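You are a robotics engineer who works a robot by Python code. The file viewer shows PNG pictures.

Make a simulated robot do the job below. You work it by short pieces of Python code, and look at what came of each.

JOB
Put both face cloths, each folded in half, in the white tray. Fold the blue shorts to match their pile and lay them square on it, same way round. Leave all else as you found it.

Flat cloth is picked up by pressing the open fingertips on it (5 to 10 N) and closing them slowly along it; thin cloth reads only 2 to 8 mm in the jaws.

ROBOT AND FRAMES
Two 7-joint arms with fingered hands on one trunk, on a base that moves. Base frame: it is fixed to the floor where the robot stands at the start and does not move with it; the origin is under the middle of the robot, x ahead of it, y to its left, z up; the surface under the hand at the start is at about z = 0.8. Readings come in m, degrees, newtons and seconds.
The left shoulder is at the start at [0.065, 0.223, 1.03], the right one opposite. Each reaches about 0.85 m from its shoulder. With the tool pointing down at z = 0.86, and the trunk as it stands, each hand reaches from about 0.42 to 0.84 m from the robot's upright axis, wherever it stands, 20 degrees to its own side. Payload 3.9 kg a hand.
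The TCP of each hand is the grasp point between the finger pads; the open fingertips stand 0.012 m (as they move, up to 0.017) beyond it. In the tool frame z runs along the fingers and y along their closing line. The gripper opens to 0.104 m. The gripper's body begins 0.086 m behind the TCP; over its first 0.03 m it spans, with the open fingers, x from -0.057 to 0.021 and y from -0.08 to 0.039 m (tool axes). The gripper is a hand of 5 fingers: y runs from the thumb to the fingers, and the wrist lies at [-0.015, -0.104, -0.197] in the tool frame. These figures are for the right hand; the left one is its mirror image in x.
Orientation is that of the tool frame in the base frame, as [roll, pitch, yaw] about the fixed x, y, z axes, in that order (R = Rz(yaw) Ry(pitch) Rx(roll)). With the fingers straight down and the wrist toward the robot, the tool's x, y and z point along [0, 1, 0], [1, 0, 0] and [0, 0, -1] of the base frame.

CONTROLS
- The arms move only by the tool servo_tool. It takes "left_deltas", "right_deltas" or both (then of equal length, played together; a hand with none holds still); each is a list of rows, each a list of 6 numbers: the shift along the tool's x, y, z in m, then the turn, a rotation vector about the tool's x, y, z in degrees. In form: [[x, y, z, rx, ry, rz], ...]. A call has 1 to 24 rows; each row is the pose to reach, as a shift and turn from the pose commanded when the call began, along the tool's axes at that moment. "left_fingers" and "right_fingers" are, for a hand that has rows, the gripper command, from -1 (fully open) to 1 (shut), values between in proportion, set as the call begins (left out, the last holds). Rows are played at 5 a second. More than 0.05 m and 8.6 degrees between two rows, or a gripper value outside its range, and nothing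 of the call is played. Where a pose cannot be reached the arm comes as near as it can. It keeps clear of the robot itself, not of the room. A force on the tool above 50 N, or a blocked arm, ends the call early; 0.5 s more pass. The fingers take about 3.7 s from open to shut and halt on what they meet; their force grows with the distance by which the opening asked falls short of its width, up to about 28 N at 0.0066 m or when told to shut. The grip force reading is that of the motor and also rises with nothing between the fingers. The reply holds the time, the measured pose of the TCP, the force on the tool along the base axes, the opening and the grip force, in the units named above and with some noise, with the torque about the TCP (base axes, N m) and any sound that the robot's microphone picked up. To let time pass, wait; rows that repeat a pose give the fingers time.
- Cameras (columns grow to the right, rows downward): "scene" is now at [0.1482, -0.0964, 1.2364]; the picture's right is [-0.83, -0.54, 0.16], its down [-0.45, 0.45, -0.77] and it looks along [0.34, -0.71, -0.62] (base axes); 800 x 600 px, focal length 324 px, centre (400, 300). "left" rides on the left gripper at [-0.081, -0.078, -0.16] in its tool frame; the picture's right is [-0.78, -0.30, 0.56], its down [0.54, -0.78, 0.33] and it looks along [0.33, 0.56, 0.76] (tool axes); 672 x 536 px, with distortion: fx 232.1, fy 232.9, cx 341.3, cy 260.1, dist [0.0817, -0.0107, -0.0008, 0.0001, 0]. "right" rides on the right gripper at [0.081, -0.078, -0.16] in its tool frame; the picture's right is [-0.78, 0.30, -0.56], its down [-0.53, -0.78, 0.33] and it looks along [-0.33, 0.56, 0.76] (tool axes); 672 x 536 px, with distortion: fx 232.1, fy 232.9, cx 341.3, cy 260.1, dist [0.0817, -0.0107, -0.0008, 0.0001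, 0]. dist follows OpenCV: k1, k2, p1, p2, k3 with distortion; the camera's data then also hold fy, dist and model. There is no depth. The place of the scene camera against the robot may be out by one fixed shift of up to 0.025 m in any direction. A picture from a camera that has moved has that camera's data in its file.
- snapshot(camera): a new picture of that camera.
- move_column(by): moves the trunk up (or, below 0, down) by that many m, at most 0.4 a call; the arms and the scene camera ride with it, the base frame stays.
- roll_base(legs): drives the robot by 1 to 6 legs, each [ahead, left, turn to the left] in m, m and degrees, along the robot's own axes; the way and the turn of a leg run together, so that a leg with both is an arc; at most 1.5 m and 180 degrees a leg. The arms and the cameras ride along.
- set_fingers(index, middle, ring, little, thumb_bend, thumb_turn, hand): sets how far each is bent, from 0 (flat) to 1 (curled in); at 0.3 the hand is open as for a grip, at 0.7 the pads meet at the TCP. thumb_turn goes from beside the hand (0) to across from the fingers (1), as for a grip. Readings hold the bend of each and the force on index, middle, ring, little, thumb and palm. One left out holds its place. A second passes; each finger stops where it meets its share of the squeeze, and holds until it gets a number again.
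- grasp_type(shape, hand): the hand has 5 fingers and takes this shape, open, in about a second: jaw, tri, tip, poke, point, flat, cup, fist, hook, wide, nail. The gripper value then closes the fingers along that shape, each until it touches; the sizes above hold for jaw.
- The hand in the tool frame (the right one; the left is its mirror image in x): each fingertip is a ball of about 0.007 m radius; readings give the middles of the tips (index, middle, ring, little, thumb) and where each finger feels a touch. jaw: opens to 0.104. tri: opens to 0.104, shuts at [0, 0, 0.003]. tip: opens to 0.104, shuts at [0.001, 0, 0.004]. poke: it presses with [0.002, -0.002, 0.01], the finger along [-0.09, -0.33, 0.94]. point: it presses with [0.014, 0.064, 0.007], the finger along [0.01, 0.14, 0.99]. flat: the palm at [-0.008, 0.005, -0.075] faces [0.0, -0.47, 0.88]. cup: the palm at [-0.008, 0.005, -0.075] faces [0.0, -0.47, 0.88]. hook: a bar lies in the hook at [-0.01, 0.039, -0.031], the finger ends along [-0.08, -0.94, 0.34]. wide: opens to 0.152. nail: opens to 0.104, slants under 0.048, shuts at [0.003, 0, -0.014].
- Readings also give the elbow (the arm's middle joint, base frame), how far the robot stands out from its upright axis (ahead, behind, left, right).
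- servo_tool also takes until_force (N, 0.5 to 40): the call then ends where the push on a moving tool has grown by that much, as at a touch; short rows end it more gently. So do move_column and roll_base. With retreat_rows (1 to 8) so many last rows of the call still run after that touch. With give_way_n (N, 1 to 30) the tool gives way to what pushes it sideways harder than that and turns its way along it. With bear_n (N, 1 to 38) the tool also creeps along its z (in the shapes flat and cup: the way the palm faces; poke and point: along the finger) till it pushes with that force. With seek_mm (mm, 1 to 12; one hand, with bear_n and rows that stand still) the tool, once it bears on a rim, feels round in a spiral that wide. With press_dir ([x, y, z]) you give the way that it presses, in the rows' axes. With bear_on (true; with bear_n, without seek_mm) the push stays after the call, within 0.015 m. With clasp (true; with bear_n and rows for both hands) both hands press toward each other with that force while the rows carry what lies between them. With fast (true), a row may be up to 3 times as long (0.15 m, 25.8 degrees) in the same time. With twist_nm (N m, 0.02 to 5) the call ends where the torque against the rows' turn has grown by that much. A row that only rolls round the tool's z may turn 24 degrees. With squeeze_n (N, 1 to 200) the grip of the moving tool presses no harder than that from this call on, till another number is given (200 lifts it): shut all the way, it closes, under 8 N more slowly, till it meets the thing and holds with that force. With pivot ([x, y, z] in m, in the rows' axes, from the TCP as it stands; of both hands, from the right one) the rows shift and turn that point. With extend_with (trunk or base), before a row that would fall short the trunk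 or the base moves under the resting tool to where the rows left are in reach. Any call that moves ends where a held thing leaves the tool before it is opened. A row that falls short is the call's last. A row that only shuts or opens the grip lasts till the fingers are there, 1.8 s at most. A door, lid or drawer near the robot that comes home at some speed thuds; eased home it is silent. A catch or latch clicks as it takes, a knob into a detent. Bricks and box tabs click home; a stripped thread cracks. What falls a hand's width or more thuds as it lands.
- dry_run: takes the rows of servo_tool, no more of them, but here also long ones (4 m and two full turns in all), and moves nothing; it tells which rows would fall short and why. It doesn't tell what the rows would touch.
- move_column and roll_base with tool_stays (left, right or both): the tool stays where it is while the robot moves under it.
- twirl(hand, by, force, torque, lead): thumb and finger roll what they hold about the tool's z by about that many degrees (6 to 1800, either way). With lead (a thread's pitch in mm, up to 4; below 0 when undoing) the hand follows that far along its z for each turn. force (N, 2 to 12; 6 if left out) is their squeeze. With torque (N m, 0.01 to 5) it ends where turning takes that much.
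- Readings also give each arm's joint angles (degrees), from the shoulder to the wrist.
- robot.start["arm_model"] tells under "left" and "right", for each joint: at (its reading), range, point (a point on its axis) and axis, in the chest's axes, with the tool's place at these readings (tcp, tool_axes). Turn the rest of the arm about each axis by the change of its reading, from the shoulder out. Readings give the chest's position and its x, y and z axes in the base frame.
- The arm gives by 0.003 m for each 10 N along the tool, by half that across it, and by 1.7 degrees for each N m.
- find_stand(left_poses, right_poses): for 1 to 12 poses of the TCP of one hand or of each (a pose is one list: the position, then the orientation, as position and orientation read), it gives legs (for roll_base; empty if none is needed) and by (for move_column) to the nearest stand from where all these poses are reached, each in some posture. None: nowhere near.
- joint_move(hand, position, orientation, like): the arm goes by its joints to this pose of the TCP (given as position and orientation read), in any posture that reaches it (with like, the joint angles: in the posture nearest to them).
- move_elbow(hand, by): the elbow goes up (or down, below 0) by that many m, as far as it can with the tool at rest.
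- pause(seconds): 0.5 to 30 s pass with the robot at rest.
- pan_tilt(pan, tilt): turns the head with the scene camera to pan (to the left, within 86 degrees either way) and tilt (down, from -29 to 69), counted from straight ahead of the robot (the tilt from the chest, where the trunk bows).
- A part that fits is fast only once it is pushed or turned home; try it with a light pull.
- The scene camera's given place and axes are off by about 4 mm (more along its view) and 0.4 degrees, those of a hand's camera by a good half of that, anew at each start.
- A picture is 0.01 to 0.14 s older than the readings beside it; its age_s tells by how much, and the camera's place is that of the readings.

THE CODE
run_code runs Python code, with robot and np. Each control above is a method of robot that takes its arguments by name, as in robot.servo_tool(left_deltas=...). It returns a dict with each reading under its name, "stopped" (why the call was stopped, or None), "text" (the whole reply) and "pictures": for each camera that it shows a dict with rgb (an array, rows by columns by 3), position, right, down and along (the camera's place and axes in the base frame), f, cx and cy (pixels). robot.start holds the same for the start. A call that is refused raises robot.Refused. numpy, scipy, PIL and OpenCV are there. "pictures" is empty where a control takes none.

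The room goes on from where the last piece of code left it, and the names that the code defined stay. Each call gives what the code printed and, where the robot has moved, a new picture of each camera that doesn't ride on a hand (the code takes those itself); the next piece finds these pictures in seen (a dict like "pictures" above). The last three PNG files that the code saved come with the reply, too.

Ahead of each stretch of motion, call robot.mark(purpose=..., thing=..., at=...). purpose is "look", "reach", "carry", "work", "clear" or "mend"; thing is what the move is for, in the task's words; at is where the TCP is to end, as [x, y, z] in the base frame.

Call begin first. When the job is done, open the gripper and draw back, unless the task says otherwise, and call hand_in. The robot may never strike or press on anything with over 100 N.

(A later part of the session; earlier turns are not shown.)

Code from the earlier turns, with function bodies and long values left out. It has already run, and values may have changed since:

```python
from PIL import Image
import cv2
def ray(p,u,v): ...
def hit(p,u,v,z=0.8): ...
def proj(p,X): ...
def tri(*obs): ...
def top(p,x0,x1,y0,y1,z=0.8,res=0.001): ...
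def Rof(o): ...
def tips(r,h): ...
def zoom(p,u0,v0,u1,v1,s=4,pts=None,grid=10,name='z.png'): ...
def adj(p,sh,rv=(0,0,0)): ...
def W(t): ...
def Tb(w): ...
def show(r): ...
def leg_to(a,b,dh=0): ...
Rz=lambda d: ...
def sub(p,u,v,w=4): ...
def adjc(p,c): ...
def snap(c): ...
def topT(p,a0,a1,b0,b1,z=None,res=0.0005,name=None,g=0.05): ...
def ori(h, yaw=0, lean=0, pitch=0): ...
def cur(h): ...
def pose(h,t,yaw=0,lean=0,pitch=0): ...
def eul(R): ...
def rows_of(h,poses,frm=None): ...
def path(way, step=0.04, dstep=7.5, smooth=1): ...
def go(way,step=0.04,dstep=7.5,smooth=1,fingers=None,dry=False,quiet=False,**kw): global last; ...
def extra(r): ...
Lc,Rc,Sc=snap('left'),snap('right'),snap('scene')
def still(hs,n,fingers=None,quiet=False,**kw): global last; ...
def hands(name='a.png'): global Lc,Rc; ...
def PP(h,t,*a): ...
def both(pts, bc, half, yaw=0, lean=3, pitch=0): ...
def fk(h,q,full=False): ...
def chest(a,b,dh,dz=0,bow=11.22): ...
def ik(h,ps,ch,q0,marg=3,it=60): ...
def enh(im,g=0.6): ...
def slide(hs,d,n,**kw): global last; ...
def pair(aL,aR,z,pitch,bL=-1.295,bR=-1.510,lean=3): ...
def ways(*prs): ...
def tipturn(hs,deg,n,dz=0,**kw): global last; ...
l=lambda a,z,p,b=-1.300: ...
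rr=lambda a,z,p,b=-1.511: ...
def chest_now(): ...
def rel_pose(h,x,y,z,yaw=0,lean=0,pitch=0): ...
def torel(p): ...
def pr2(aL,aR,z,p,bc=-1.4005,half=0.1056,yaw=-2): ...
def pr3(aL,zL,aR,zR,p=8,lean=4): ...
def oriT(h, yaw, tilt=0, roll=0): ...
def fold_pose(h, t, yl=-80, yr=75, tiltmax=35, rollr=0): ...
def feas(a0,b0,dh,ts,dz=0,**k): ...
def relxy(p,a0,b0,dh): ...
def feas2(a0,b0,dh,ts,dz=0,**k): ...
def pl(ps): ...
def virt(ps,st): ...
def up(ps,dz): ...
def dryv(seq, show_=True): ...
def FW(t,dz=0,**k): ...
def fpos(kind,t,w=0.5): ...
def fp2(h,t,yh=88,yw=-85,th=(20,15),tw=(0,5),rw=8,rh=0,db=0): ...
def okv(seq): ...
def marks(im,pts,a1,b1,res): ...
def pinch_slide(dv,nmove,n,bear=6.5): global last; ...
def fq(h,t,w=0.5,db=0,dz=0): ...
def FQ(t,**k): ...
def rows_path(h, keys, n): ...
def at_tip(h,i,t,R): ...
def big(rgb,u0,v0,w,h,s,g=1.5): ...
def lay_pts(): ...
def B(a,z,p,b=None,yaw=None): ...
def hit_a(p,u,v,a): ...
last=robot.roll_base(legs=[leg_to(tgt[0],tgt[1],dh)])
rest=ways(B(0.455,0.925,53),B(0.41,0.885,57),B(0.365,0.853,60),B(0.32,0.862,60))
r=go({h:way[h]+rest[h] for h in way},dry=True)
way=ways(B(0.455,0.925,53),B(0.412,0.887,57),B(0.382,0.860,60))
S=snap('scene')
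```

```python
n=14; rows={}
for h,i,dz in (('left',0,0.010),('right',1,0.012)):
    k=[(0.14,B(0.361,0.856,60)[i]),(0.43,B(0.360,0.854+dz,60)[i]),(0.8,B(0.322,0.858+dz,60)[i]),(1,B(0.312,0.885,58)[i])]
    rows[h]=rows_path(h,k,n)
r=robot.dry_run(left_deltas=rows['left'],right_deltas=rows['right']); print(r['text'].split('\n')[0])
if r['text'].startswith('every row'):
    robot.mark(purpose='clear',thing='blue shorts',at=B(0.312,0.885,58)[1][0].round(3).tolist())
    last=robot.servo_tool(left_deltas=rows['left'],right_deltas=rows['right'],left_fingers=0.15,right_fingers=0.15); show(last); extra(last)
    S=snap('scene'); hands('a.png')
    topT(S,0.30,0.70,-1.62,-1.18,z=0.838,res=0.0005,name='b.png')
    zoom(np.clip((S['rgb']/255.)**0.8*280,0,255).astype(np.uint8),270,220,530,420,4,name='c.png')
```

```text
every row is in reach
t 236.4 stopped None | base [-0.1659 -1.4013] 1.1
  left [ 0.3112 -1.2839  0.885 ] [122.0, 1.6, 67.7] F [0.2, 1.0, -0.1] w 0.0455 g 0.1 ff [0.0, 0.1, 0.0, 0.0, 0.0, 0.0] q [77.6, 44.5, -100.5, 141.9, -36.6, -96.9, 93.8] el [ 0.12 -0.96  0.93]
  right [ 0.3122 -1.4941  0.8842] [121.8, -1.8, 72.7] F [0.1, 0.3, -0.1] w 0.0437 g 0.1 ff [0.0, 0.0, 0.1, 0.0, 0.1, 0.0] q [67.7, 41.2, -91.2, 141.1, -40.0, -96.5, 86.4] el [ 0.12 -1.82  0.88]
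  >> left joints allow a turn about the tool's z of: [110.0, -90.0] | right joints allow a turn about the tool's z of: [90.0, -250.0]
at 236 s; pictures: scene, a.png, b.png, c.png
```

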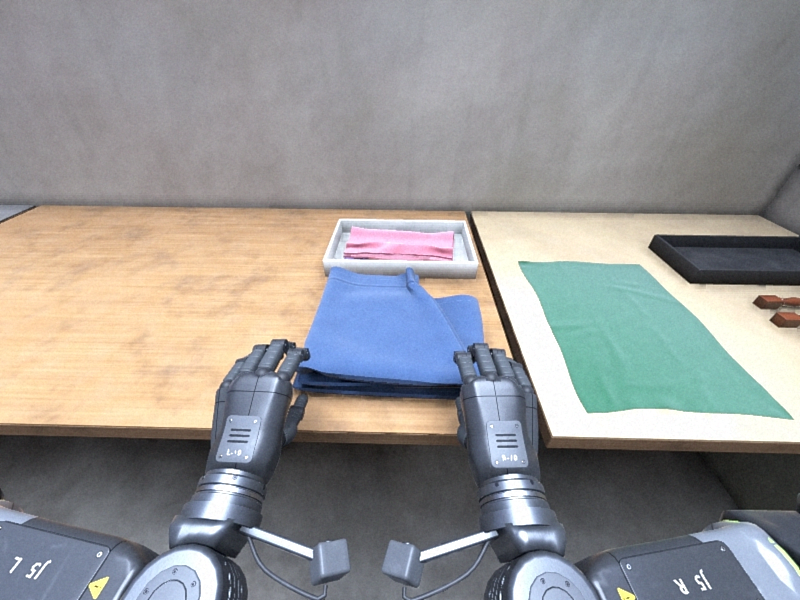

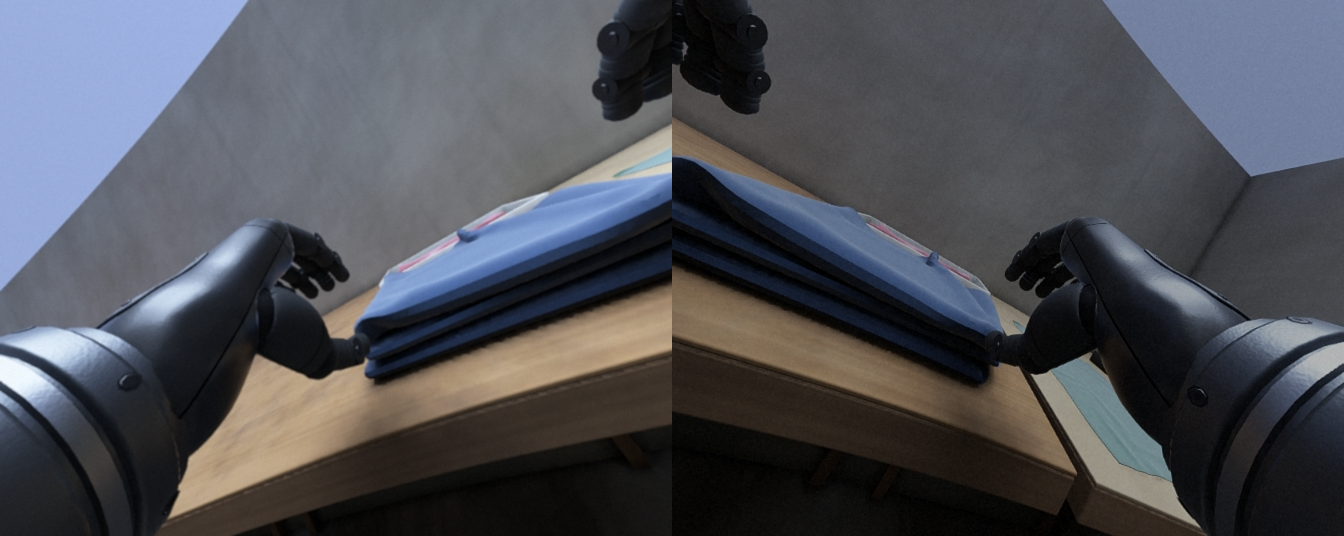

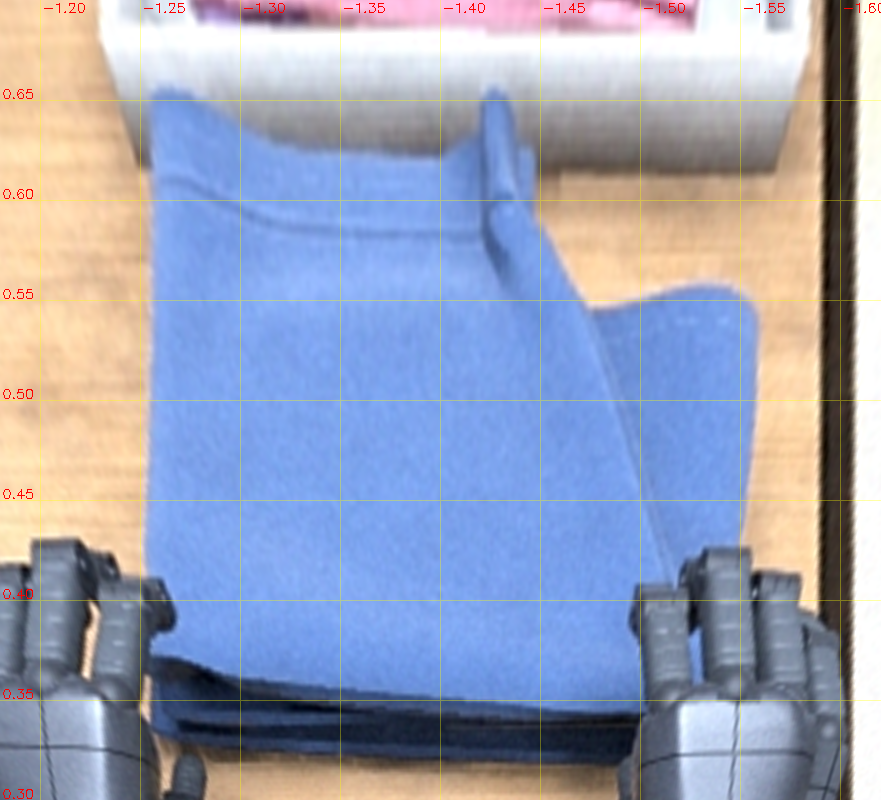

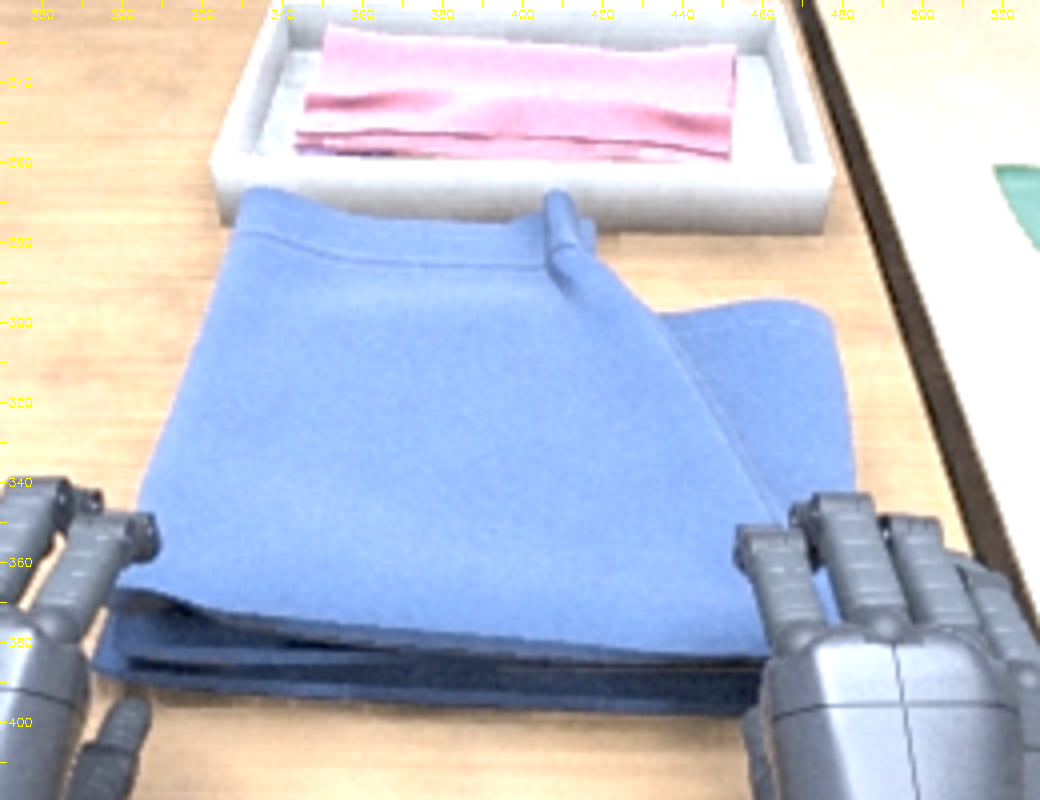

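```python
Image.fromarray(np.hstack([big(Lc['rgb'],350,150,320,240,2,1.6),big(Rc['rgb'],0,150,340,240,2,1.8)])).save('a.png')
Image.fromarray(np.hstack([big(Lc['rgb'],430,205,70,55,9,1.6),big(Rc['rgb'],225,230,70,55,9,1.8)])).save('b.png')
X,e=tri((S,409,267),(Rc,263,252),(Lc,458,232)); print('ridge top',Tb(X).round(3),e)
# outline of the pile (before) drawn on the present top view
im=topT(S,0.30,0.70,-1.62,-1.18,z=0.838,res=0.0005)
pile=np.array([(0.617,-1.252),(0.615,-1.441),(0.575,-1.443),(0.544,-1.464),(0.543,-1.539),(0.347,-1.529),(0.349,-1.255)])
cv2.polylines(im,[np.c_[(-1.18-pile[:,1])/0.0005,(0.70-pile[:,0])/0.0005].astype(np.int32)],True,(255,0,0),2)
Image.fromarray(im).save('c.png')
```

```text
ridge top [ 0.613 -1.424  0.865] [0.0034, 0.003, 0.0013]
at 236 s; pictures: a.png, b.png, c.png
```

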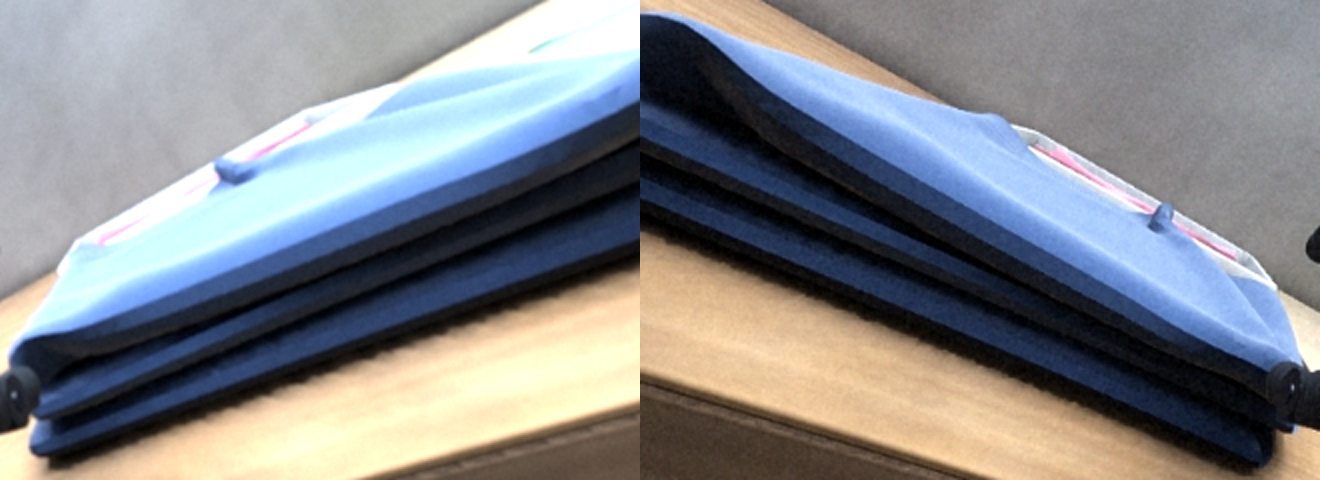

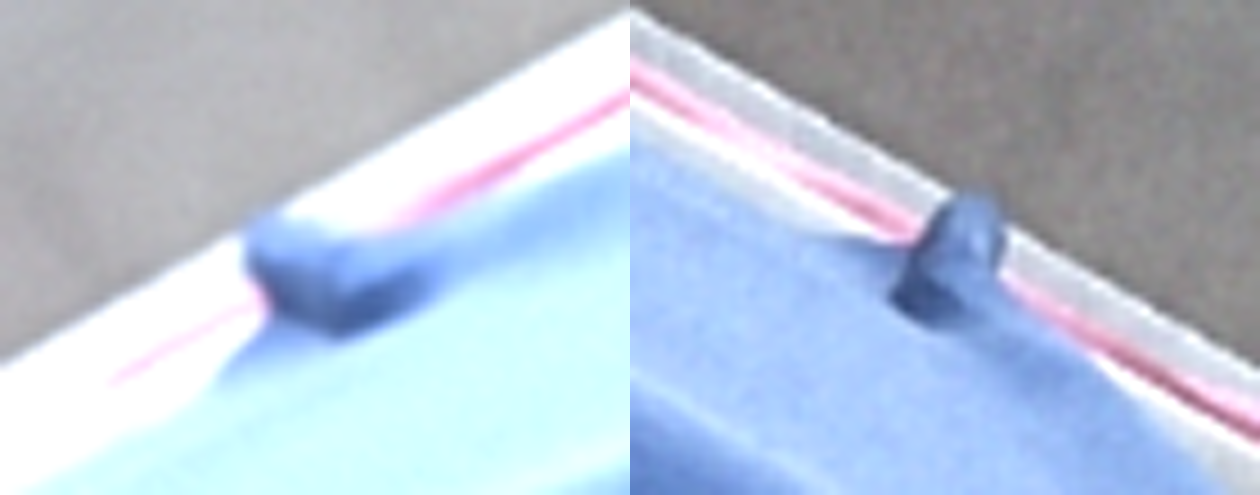

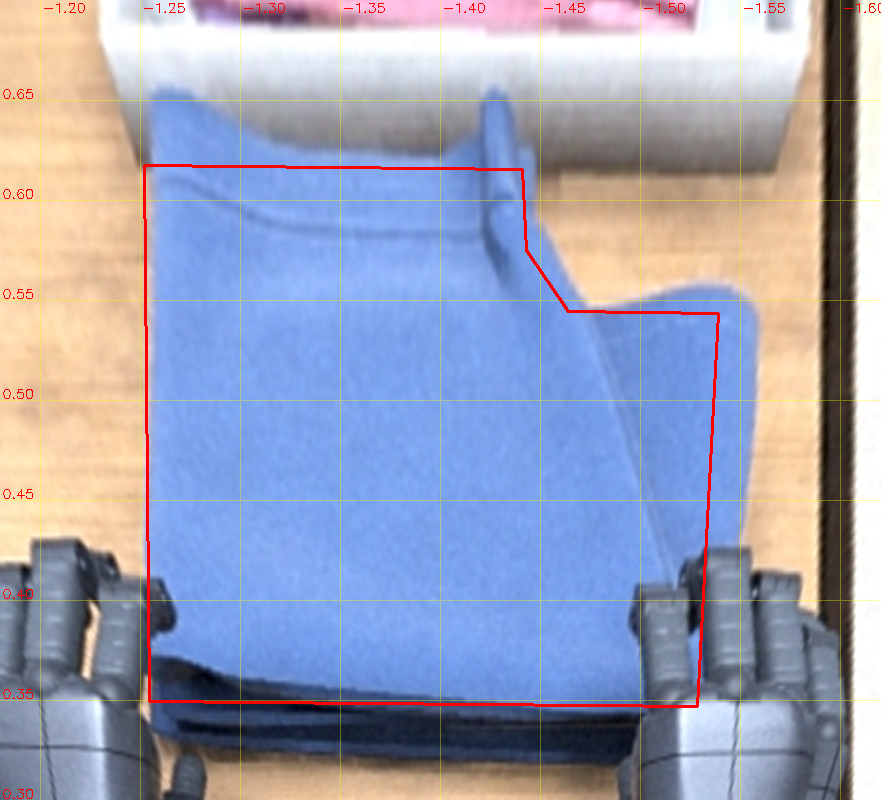

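```python
robot.mark(purpose='clear',thing='blue shorts',at=(cur('right')[0]+W([-0.13,0,0])).round(3).tolist())
last=robot.roll_base(legs=[[-0.13,0,0]]); show(last); extra(last)
S=snap('scene'); hands('a.png')
zoom(S,290,195,510,370,5,name='c.png')
im=topT(S,0.30,0.95,-1.62,-1.18,z=0.838,res=0.0007)
cv2.polylines(im,[np.c_[(-1.18-pile[:,1])/0.0007,(0.95-pile[:,0])/0.0007].astype(np.int32)],True,(255,0,0),1)
Image.fromarray(im).save('b.png')
```

```text
t 238.3 stopped None | base [-0.2879 -1.4084] 1.2
  left [ 0.1835 -1.2865  0.8846] [122.0, 1.6, 67.7] F [0.0, 0.9, -0.4] w 0.0455 g 0.0 ff [0.1, 0.0, 0.0, 0.0, 0.0, 0.0] q [77.6, 44.5, -100.5, 141.8, -36.6, -96.9, 93.8] el [-0.01 -0.96  0.93]
  right [ 0.1844 -1.4967  0.8841] [121.8, -1.8, 72.7] F [0.3, 0.0, 0.4] w 0.0437 g 0.1 ff [0.1, 0.0, 0.0, 0.0, 0.0, 0.0] q [67.8, 41.2, -91.2, 141.0, -40.0, -96.6, 86.4] el [-0.   -1.82  0.88]
at 238 s; pictures: scene, a.png, c.png, b.png
```

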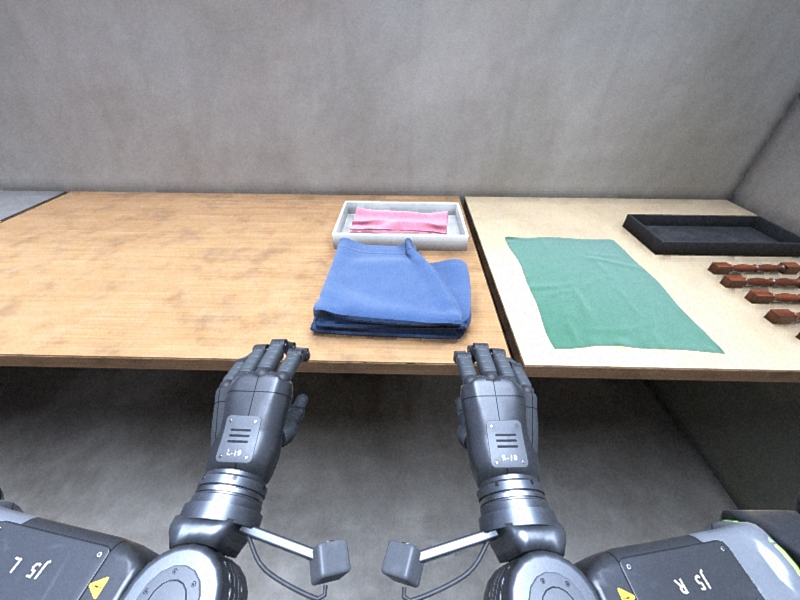

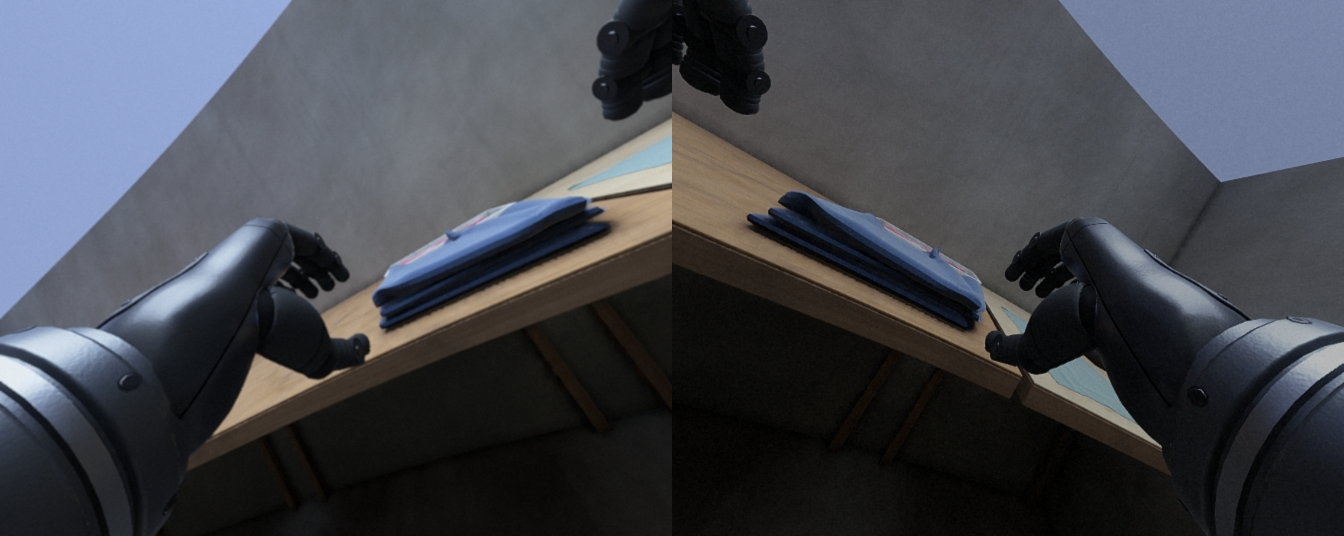

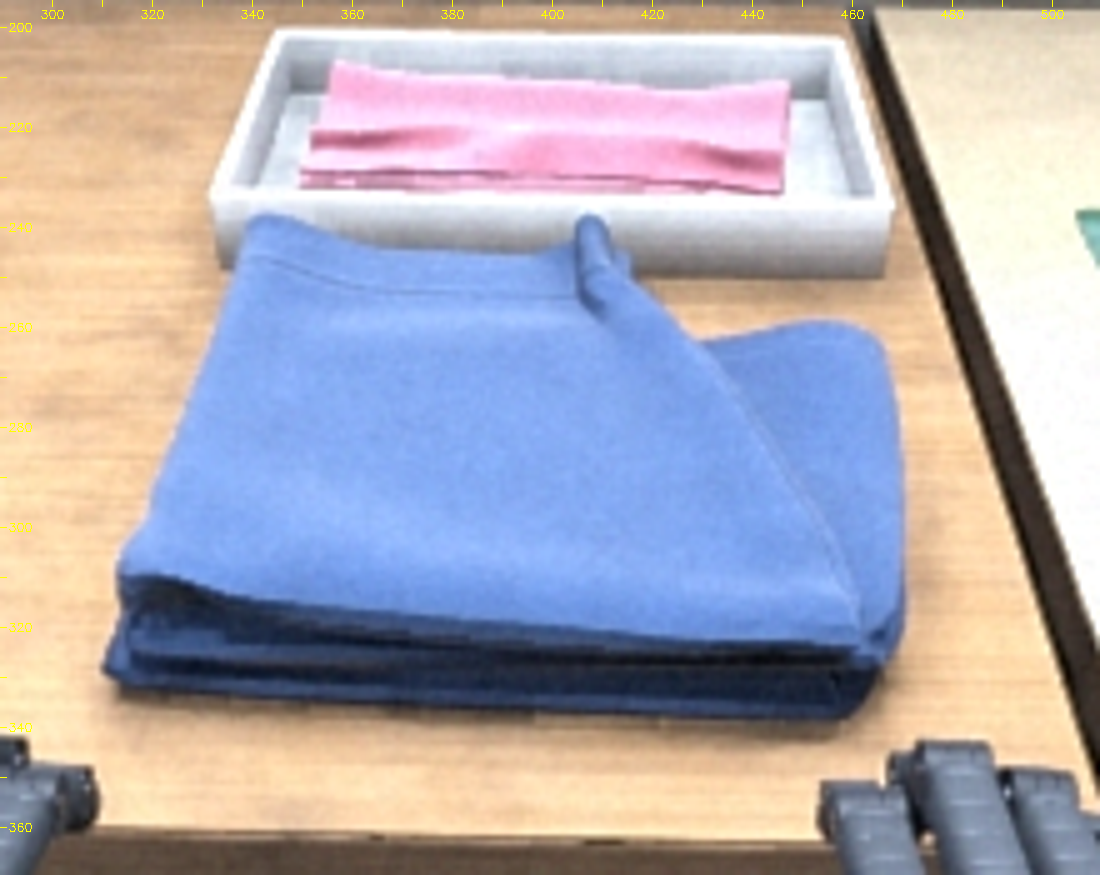

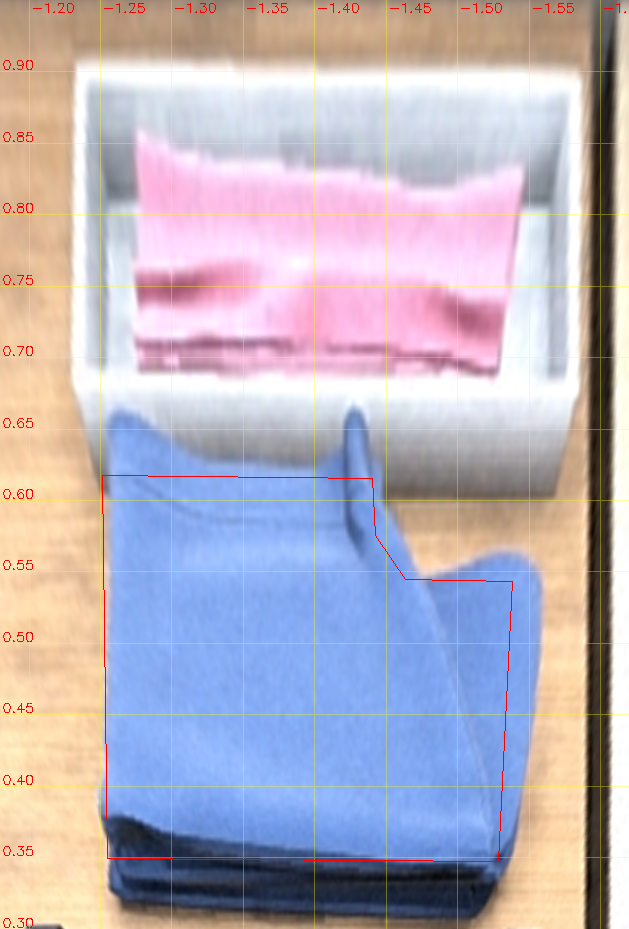

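Request:
hand_in()

```text
Handed in.
```

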